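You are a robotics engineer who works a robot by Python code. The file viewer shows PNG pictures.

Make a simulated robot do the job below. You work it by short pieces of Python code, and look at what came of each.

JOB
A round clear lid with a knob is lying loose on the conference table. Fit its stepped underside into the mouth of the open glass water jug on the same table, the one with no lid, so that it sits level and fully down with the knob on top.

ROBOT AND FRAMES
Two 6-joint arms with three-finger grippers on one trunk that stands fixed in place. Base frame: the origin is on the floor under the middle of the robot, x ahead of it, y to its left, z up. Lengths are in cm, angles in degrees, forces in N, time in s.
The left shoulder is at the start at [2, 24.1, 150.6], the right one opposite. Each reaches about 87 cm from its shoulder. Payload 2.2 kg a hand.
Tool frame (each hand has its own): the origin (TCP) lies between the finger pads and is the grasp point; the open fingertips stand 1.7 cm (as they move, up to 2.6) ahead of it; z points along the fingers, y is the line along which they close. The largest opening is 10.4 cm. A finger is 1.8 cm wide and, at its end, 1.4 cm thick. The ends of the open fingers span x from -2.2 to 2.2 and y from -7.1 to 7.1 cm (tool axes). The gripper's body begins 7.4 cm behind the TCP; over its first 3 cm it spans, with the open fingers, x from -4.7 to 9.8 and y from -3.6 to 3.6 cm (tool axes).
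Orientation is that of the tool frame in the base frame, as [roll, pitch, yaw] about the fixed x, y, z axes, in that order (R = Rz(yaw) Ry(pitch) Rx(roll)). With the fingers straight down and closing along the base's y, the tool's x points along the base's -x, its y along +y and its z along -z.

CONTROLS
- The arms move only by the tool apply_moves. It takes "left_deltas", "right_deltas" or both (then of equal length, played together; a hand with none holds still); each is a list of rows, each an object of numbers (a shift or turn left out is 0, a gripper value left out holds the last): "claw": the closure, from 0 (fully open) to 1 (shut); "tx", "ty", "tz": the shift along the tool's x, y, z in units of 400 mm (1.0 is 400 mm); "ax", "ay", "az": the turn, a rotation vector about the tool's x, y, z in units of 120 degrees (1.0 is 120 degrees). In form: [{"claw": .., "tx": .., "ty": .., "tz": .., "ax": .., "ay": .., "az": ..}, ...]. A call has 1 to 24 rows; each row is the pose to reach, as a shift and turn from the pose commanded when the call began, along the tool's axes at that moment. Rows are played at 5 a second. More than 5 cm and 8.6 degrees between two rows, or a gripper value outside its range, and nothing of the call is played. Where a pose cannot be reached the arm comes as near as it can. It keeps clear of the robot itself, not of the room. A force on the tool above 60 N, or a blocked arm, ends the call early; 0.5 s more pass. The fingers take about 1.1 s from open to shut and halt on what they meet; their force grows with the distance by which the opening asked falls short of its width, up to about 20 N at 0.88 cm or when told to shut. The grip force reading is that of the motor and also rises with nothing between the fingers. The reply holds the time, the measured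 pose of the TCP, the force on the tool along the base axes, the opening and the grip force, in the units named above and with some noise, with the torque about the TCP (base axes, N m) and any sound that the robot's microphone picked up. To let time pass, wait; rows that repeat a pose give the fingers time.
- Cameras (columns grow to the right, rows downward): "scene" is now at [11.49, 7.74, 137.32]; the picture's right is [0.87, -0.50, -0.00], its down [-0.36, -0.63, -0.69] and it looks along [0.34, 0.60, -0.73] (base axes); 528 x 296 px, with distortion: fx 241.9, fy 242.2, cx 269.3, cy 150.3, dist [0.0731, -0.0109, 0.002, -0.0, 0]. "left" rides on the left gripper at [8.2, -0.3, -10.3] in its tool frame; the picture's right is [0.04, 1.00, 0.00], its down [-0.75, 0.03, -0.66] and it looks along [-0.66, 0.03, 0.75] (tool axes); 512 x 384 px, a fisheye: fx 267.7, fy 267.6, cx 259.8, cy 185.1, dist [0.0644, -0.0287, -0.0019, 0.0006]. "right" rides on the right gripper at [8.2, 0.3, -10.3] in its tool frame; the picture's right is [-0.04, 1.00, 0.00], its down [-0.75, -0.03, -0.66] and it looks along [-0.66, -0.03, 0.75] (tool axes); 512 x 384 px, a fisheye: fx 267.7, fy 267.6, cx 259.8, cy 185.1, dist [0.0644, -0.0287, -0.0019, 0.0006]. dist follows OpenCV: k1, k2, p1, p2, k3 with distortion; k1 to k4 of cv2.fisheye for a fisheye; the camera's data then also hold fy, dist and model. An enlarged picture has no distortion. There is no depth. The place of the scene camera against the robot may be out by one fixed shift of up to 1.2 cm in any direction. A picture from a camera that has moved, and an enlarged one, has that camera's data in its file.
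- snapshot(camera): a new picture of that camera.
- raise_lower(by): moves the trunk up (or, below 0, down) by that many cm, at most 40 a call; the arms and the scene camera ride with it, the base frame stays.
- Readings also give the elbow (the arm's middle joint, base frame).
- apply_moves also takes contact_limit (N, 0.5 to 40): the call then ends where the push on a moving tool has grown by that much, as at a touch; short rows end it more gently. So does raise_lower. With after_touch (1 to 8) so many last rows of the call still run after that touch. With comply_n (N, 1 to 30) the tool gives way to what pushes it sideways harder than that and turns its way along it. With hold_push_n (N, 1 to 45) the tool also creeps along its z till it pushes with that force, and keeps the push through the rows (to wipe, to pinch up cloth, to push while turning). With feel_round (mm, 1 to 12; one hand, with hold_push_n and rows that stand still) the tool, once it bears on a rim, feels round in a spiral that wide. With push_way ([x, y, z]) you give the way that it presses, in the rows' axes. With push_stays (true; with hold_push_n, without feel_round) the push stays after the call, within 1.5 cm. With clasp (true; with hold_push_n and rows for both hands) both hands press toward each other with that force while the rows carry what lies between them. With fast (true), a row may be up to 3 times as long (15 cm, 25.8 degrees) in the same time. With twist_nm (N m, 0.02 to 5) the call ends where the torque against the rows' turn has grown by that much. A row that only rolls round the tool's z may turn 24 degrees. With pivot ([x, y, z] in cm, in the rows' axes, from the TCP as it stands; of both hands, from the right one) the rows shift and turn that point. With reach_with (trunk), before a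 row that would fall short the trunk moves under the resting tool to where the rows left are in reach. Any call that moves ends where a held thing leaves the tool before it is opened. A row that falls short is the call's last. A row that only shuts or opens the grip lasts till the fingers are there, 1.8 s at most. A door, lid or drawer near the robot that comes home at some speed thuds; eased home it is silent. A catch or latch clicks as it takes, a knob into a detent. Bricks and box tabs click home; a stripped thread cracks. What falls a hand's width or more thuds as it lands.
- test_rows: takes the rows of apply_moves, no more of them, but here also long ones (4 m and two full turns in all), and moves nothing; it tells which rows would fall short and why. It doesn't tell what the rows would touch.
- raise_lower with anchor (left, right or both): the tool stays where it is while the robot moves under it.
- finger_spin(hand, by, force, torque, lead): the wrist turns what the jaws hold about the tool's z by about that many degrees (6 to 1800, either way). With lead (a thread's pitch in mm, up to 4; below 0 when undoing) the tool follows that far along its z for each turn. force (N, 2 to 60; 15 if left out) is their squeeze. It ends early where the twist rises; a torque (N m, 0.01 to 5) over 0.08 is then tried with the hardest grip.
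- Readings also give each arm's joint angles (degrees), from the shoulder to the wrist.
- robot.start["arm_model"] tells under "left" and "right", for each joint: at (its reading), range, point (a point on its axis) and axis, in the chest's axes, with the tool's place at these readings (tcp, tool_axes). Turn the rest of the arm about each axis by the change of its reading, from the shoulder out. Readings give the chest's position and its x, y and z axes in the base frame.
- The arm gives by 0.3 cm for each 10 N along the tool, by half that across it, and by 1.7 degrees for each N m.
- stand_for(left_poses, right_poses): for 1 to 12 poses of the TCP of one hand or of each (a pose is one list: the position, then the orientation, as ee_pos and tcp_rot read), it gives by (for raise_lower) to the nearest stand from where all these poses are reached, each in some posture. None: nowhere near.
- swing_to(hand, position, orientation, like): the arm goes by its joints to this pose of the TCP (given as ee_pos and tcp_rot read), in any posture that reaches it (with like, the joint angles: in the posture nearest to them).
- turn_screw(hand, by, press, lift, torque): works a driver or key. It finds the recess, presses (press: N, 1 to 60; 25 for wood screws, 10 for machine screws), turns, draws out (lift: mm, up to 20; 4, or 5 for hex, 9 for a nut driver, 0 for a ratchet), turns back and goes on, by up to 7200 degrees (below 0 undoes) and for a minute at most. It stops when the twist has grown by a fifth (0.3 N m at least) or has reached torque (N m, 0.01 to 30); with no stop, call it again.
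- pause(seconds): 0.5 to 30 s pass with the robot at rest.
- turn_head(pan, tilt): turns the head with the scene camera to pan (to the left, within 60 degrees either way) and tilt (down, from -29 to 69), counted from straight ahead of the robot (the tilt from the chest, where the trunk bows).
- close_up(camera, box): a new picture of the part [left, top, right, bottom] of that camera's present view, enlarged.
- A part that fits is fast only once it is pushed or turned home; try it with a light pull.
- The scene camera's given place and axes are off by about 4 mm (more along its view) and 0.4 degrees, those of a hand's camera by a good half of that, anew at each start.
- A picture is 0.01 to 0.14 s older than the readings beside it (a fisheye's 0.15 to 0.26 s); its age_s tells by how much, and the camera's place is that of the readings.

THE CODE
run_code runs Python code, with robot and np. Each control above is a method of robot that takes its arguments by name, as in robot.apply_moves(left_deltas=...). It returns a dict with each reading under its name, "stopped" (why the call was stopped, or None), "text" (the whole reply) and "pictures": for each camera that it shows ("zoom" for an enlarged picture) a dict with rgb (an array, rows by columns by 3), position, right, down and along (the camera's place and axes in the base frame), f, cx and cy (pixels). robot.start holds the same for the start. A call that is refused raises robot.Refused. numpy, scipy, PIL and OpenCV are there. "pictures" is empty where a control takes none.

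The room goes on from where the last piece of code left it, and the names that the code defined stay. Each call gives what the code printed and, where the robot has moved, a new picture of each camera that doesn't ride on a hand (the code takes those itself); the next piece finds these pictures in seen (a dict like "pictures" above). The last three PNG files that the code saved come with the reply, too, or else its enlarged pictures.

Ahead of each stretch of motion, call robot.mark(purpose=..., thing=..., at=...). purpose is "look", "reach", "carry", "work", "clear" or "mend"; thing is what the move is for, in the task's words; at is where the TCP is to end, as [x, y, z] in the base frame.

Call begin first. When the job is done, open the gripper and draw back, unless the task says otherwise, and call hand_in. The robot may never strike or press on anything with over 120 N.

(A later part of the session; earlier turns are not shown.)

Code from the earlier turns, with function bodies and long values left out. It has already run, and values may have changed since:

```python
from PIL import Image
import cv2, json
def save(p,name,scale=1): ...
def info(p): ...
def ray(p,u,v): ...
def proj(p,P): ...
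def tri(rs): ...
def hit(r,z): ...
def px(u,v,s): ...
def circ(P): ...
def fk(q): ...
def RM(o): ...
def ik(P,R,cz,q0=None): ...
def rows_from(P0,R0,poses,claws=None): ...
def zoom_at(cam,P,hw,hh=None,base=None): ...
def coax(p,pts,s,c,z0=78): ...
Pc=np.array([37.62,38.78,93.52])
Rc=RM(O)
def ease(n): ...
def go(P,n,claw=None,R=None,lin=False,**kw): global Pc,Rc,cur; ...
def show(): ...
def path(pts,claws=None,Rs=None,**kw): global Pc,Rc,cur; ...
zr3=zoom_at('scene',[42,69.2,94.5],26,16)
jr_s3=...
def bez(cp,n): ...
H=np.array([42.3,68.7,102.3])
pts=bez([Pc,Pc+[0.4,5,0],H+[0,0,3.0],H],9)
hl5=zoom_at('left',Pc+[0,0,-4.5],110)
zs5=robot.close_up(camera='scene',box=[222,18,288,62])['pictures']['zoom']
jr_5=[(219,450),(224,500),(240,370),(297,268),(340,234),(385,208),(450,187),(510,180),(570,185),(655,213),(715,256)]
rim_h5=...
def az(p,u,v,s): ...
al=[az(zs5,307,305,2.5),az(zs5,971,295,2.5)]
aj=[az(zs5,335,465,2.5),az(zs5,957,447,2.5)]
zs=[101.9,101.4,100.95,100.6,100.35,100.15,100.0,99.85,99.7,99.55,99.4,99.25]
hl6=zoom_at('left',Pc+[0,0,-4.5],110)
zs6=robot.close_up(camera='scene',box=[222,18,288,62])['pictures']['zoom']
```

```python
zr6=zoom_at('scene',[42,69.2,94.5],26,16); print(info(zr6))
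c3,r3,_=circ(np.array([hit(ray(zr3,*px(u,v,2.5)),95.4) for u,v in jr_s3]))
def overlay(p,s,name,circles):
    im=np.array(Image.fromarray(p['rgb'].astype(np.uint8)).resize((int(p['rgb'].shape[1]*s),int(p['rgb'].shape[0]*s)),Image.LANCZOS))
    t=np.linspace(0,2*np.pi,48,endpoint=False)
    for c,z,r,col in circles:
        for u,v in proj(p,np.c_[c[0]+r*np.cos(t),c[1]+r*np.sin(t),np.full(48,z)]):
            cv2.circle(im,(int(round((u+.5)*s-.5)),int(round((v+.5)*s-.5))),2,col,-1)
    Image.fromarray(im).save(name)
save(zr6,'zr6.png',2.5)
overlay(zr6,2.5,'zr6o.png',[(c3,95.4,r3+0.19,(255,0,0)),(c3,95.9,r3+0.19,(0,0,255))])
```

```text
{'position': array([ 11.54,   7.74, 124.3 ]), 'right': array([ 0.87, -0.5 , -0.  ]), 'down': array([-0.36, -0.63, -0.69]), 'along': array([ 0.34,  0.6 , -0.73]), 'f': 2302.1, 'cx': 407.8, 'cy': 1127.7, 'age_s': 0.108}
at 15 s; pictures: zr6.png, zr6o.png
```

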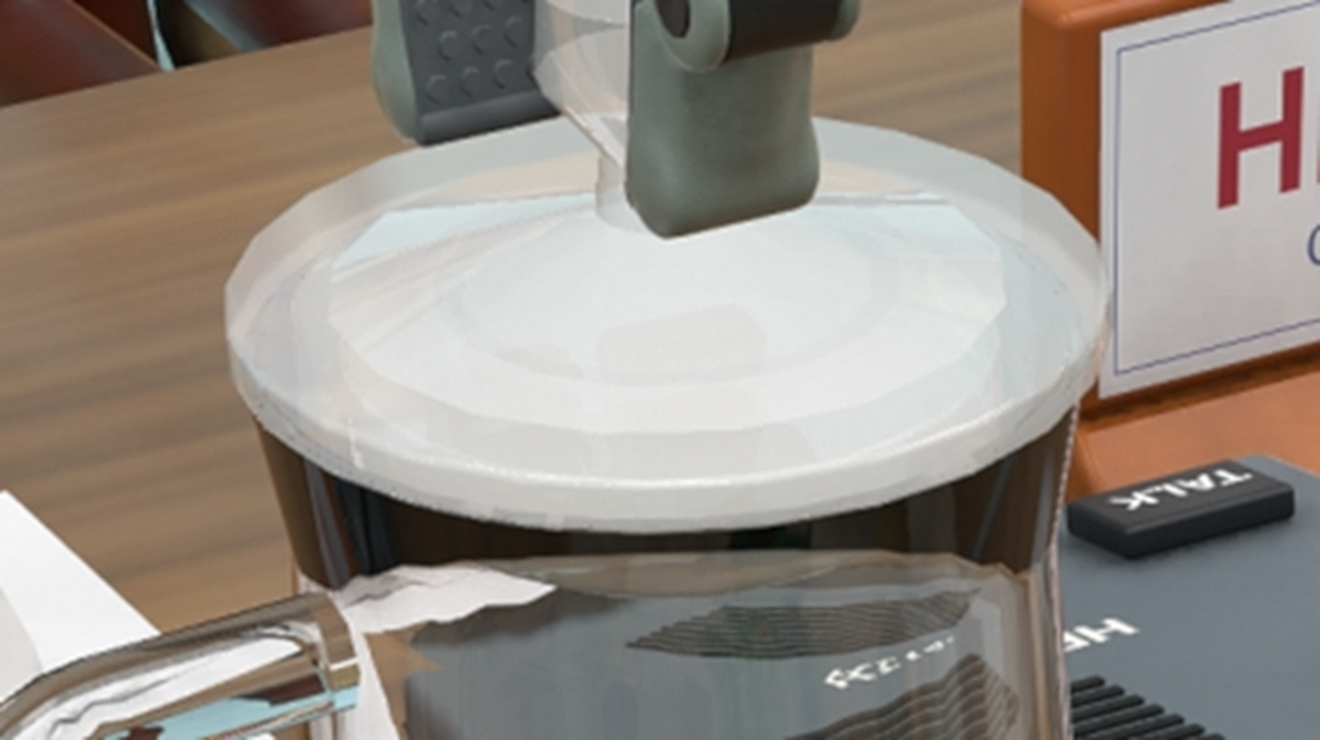

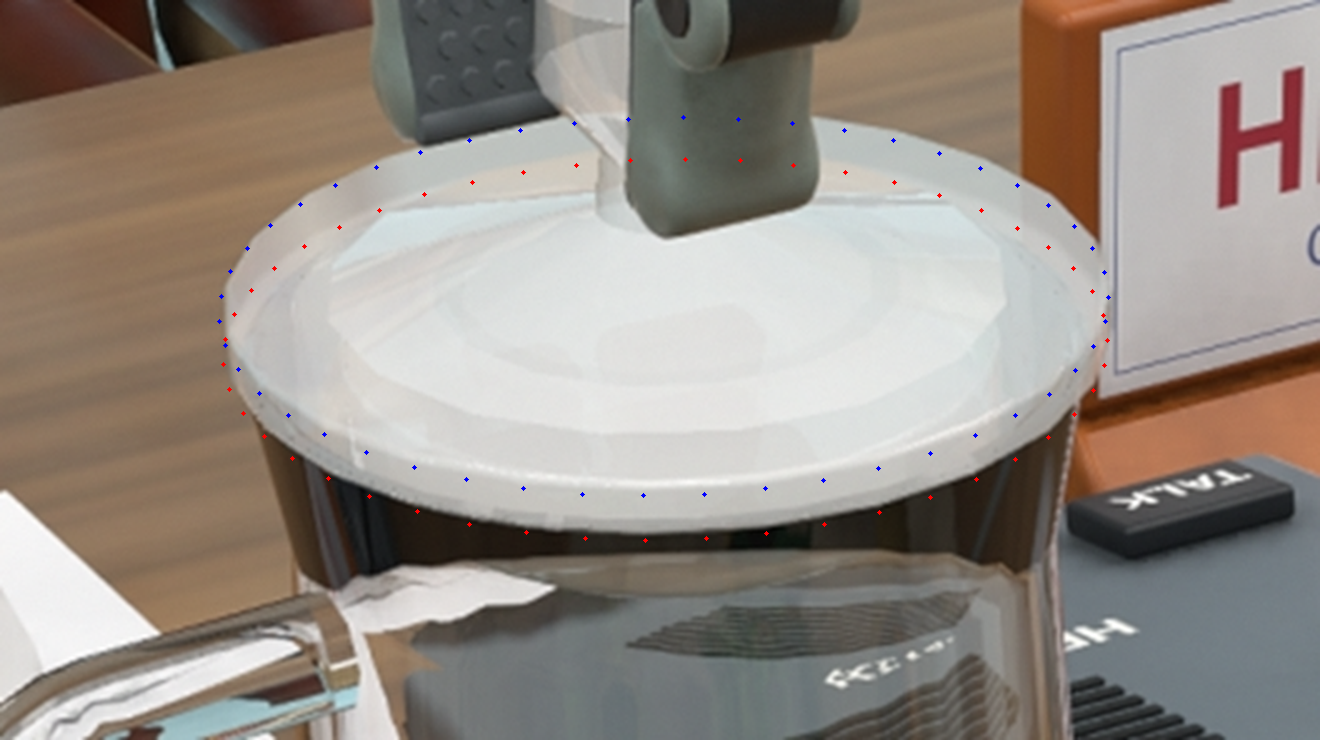

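```python
E=np.array([40.5,60.0,111.5])
robot.mark(purpose='clear',thing='the round clear lid, seated on the jug',at=[float(a) for a in E])
up=bez([Pc,Pc+[0,0,8],E+[0.8,5,0],E],10)
pts=[Pc.copy(),Pc.copy()]+up
cl=[0.68,0.5]+list(np.linspace(0.45,0,10))
print(robot.test_rows(left_deltas=rows_from(Pc,Rc,[(p,Rc) for p in pts]))['text'])
path(pts,cl)
zr7=zoom_at('scene',[42,69.2,95.5],28,18)
overlay(zr7,2.5,'zr7o.png',[(c3,95.4,r3+0.19,(255,0,0)),(c3,95.9,r3+0.19,(0,0,255))])
zs7=robot.close_up(camera='scene',box=[180,15,350,120])['pictures']['zoom']; save(zs7,'zs7.png',2.5)
hl7=zoom_at('left',[42.2,68.7,96],75); save(hl7,'hl7.png',2)
```

```text
every row is in reach
stopped None
clock: 17.8
left_ee_pos: [40.45, 59.87, 111.39]
left_tcp_rot: [179.8, -0.2, 180.0]
left_ft_force: [0.1, 0.4, -0.3]
left_moment: [-0.02, -0.06, 0.02]
left_gripper_width: 10.43
left_finger_force: 0.1
left_joint angles: [20.2, 63.9, 0.0, 85.5, 62.4, -107.9, -4.4]
left_elbow: [10.34, 55.13, 124.63]
left joints allow a turn about the tool's z of: [160.0, -170.0]
chest position: [0.22, -0.04, 137.7]
at 18 s; pictures: scene, zr7o.png, zs7.png, hl7.png
```

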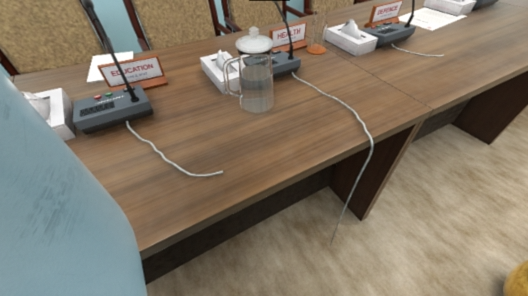

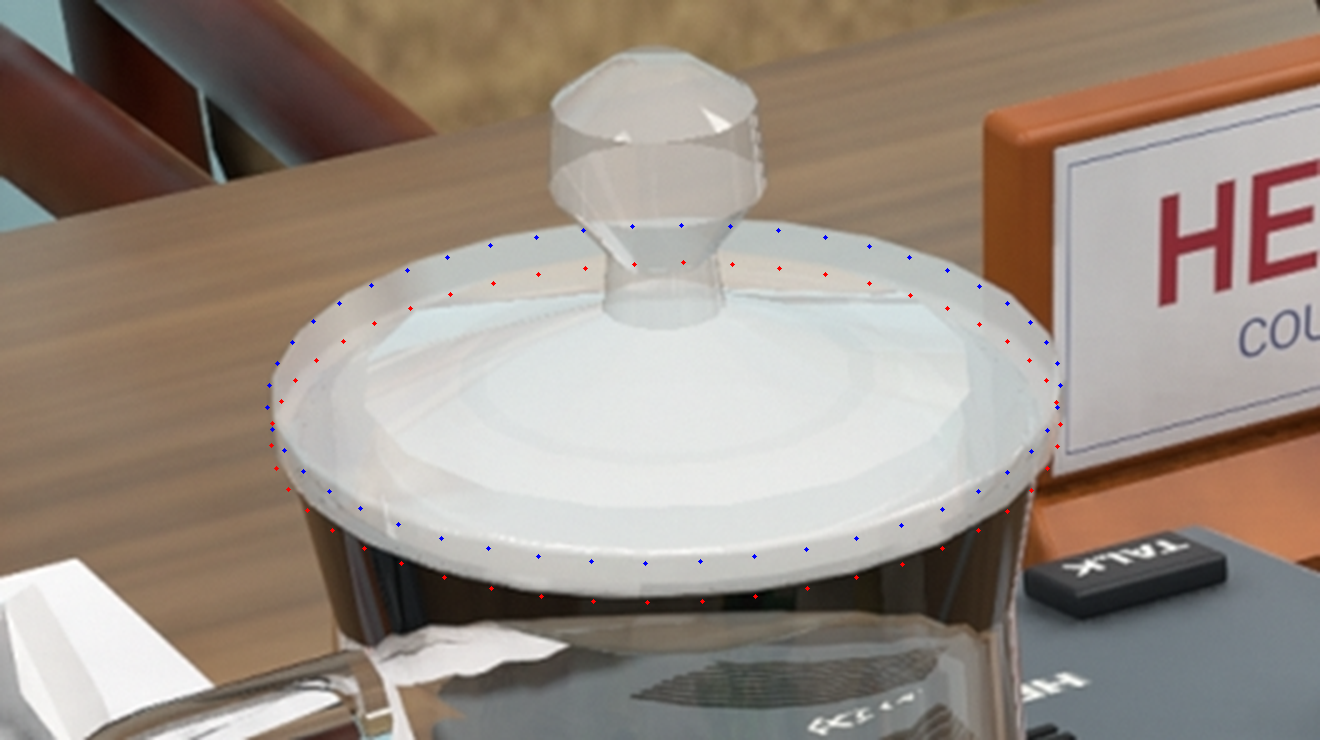

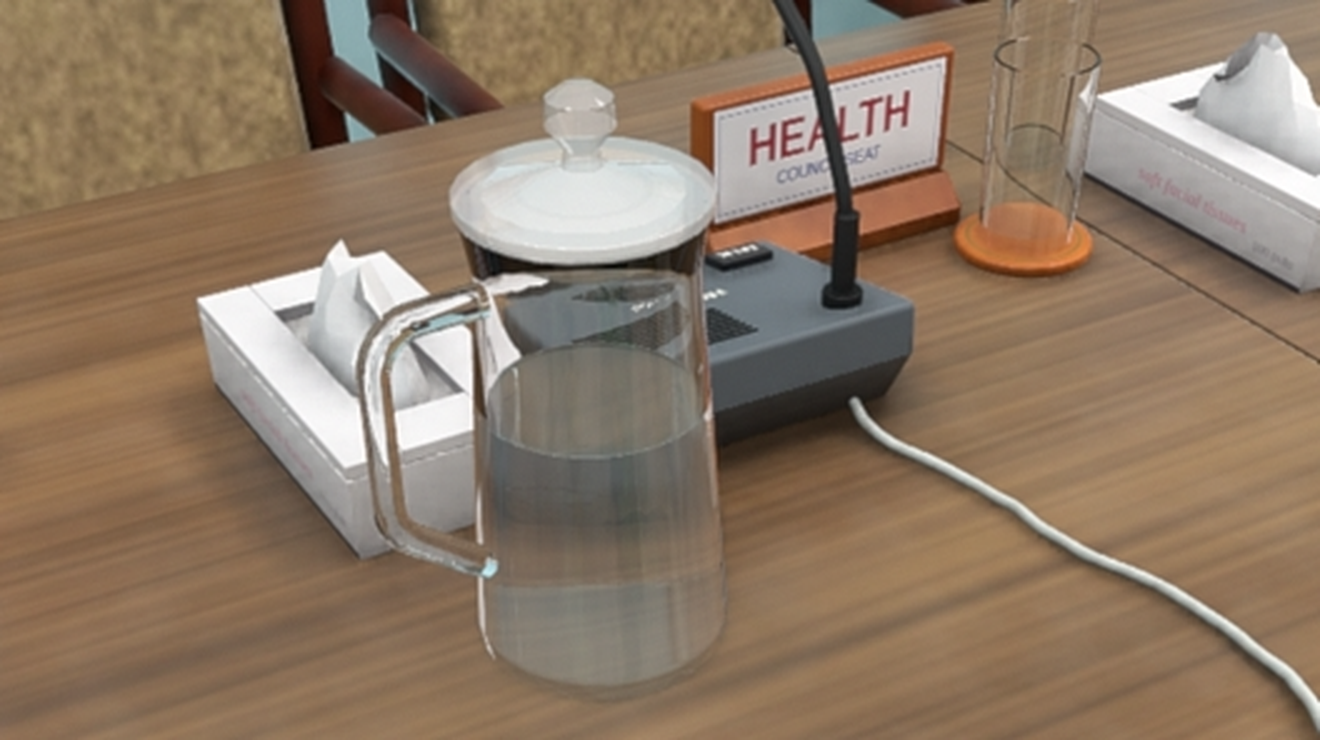

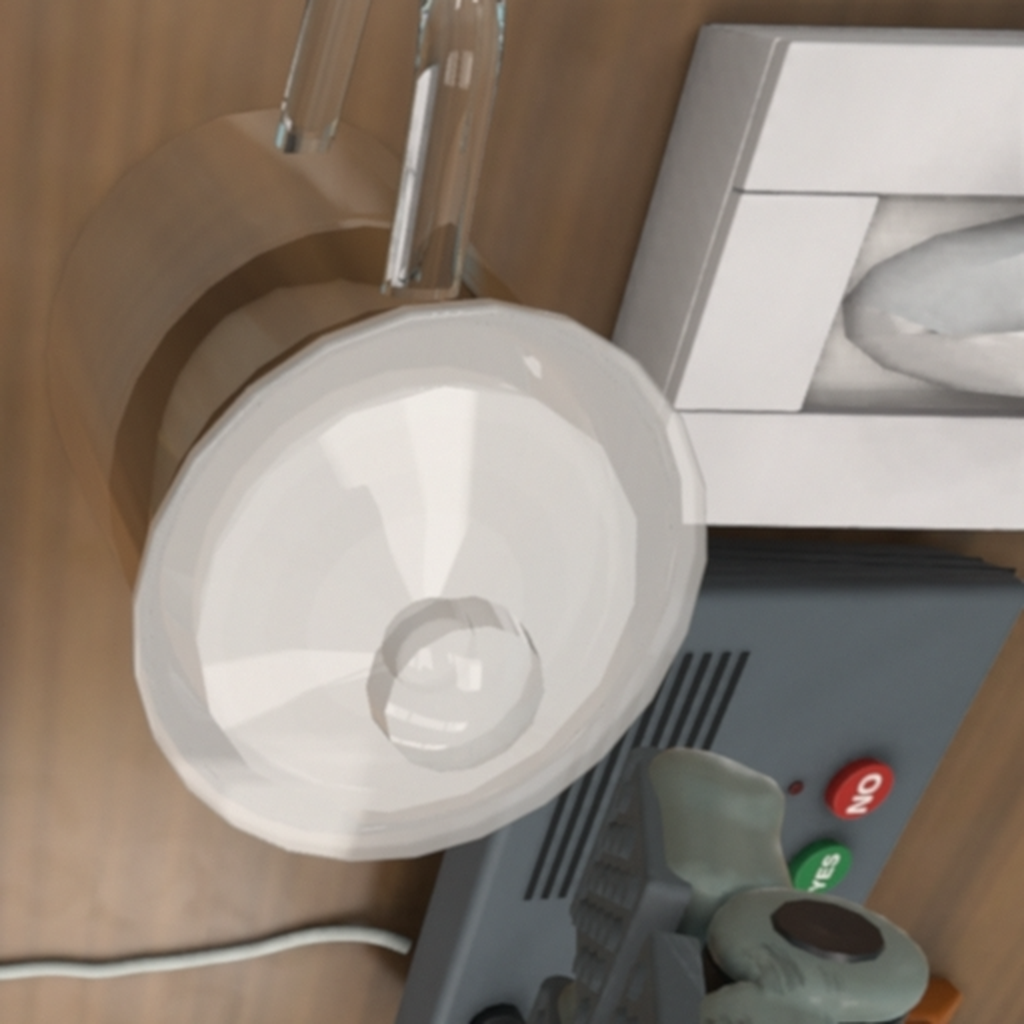

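Request:
hand_in()

```text
Handed in.
```

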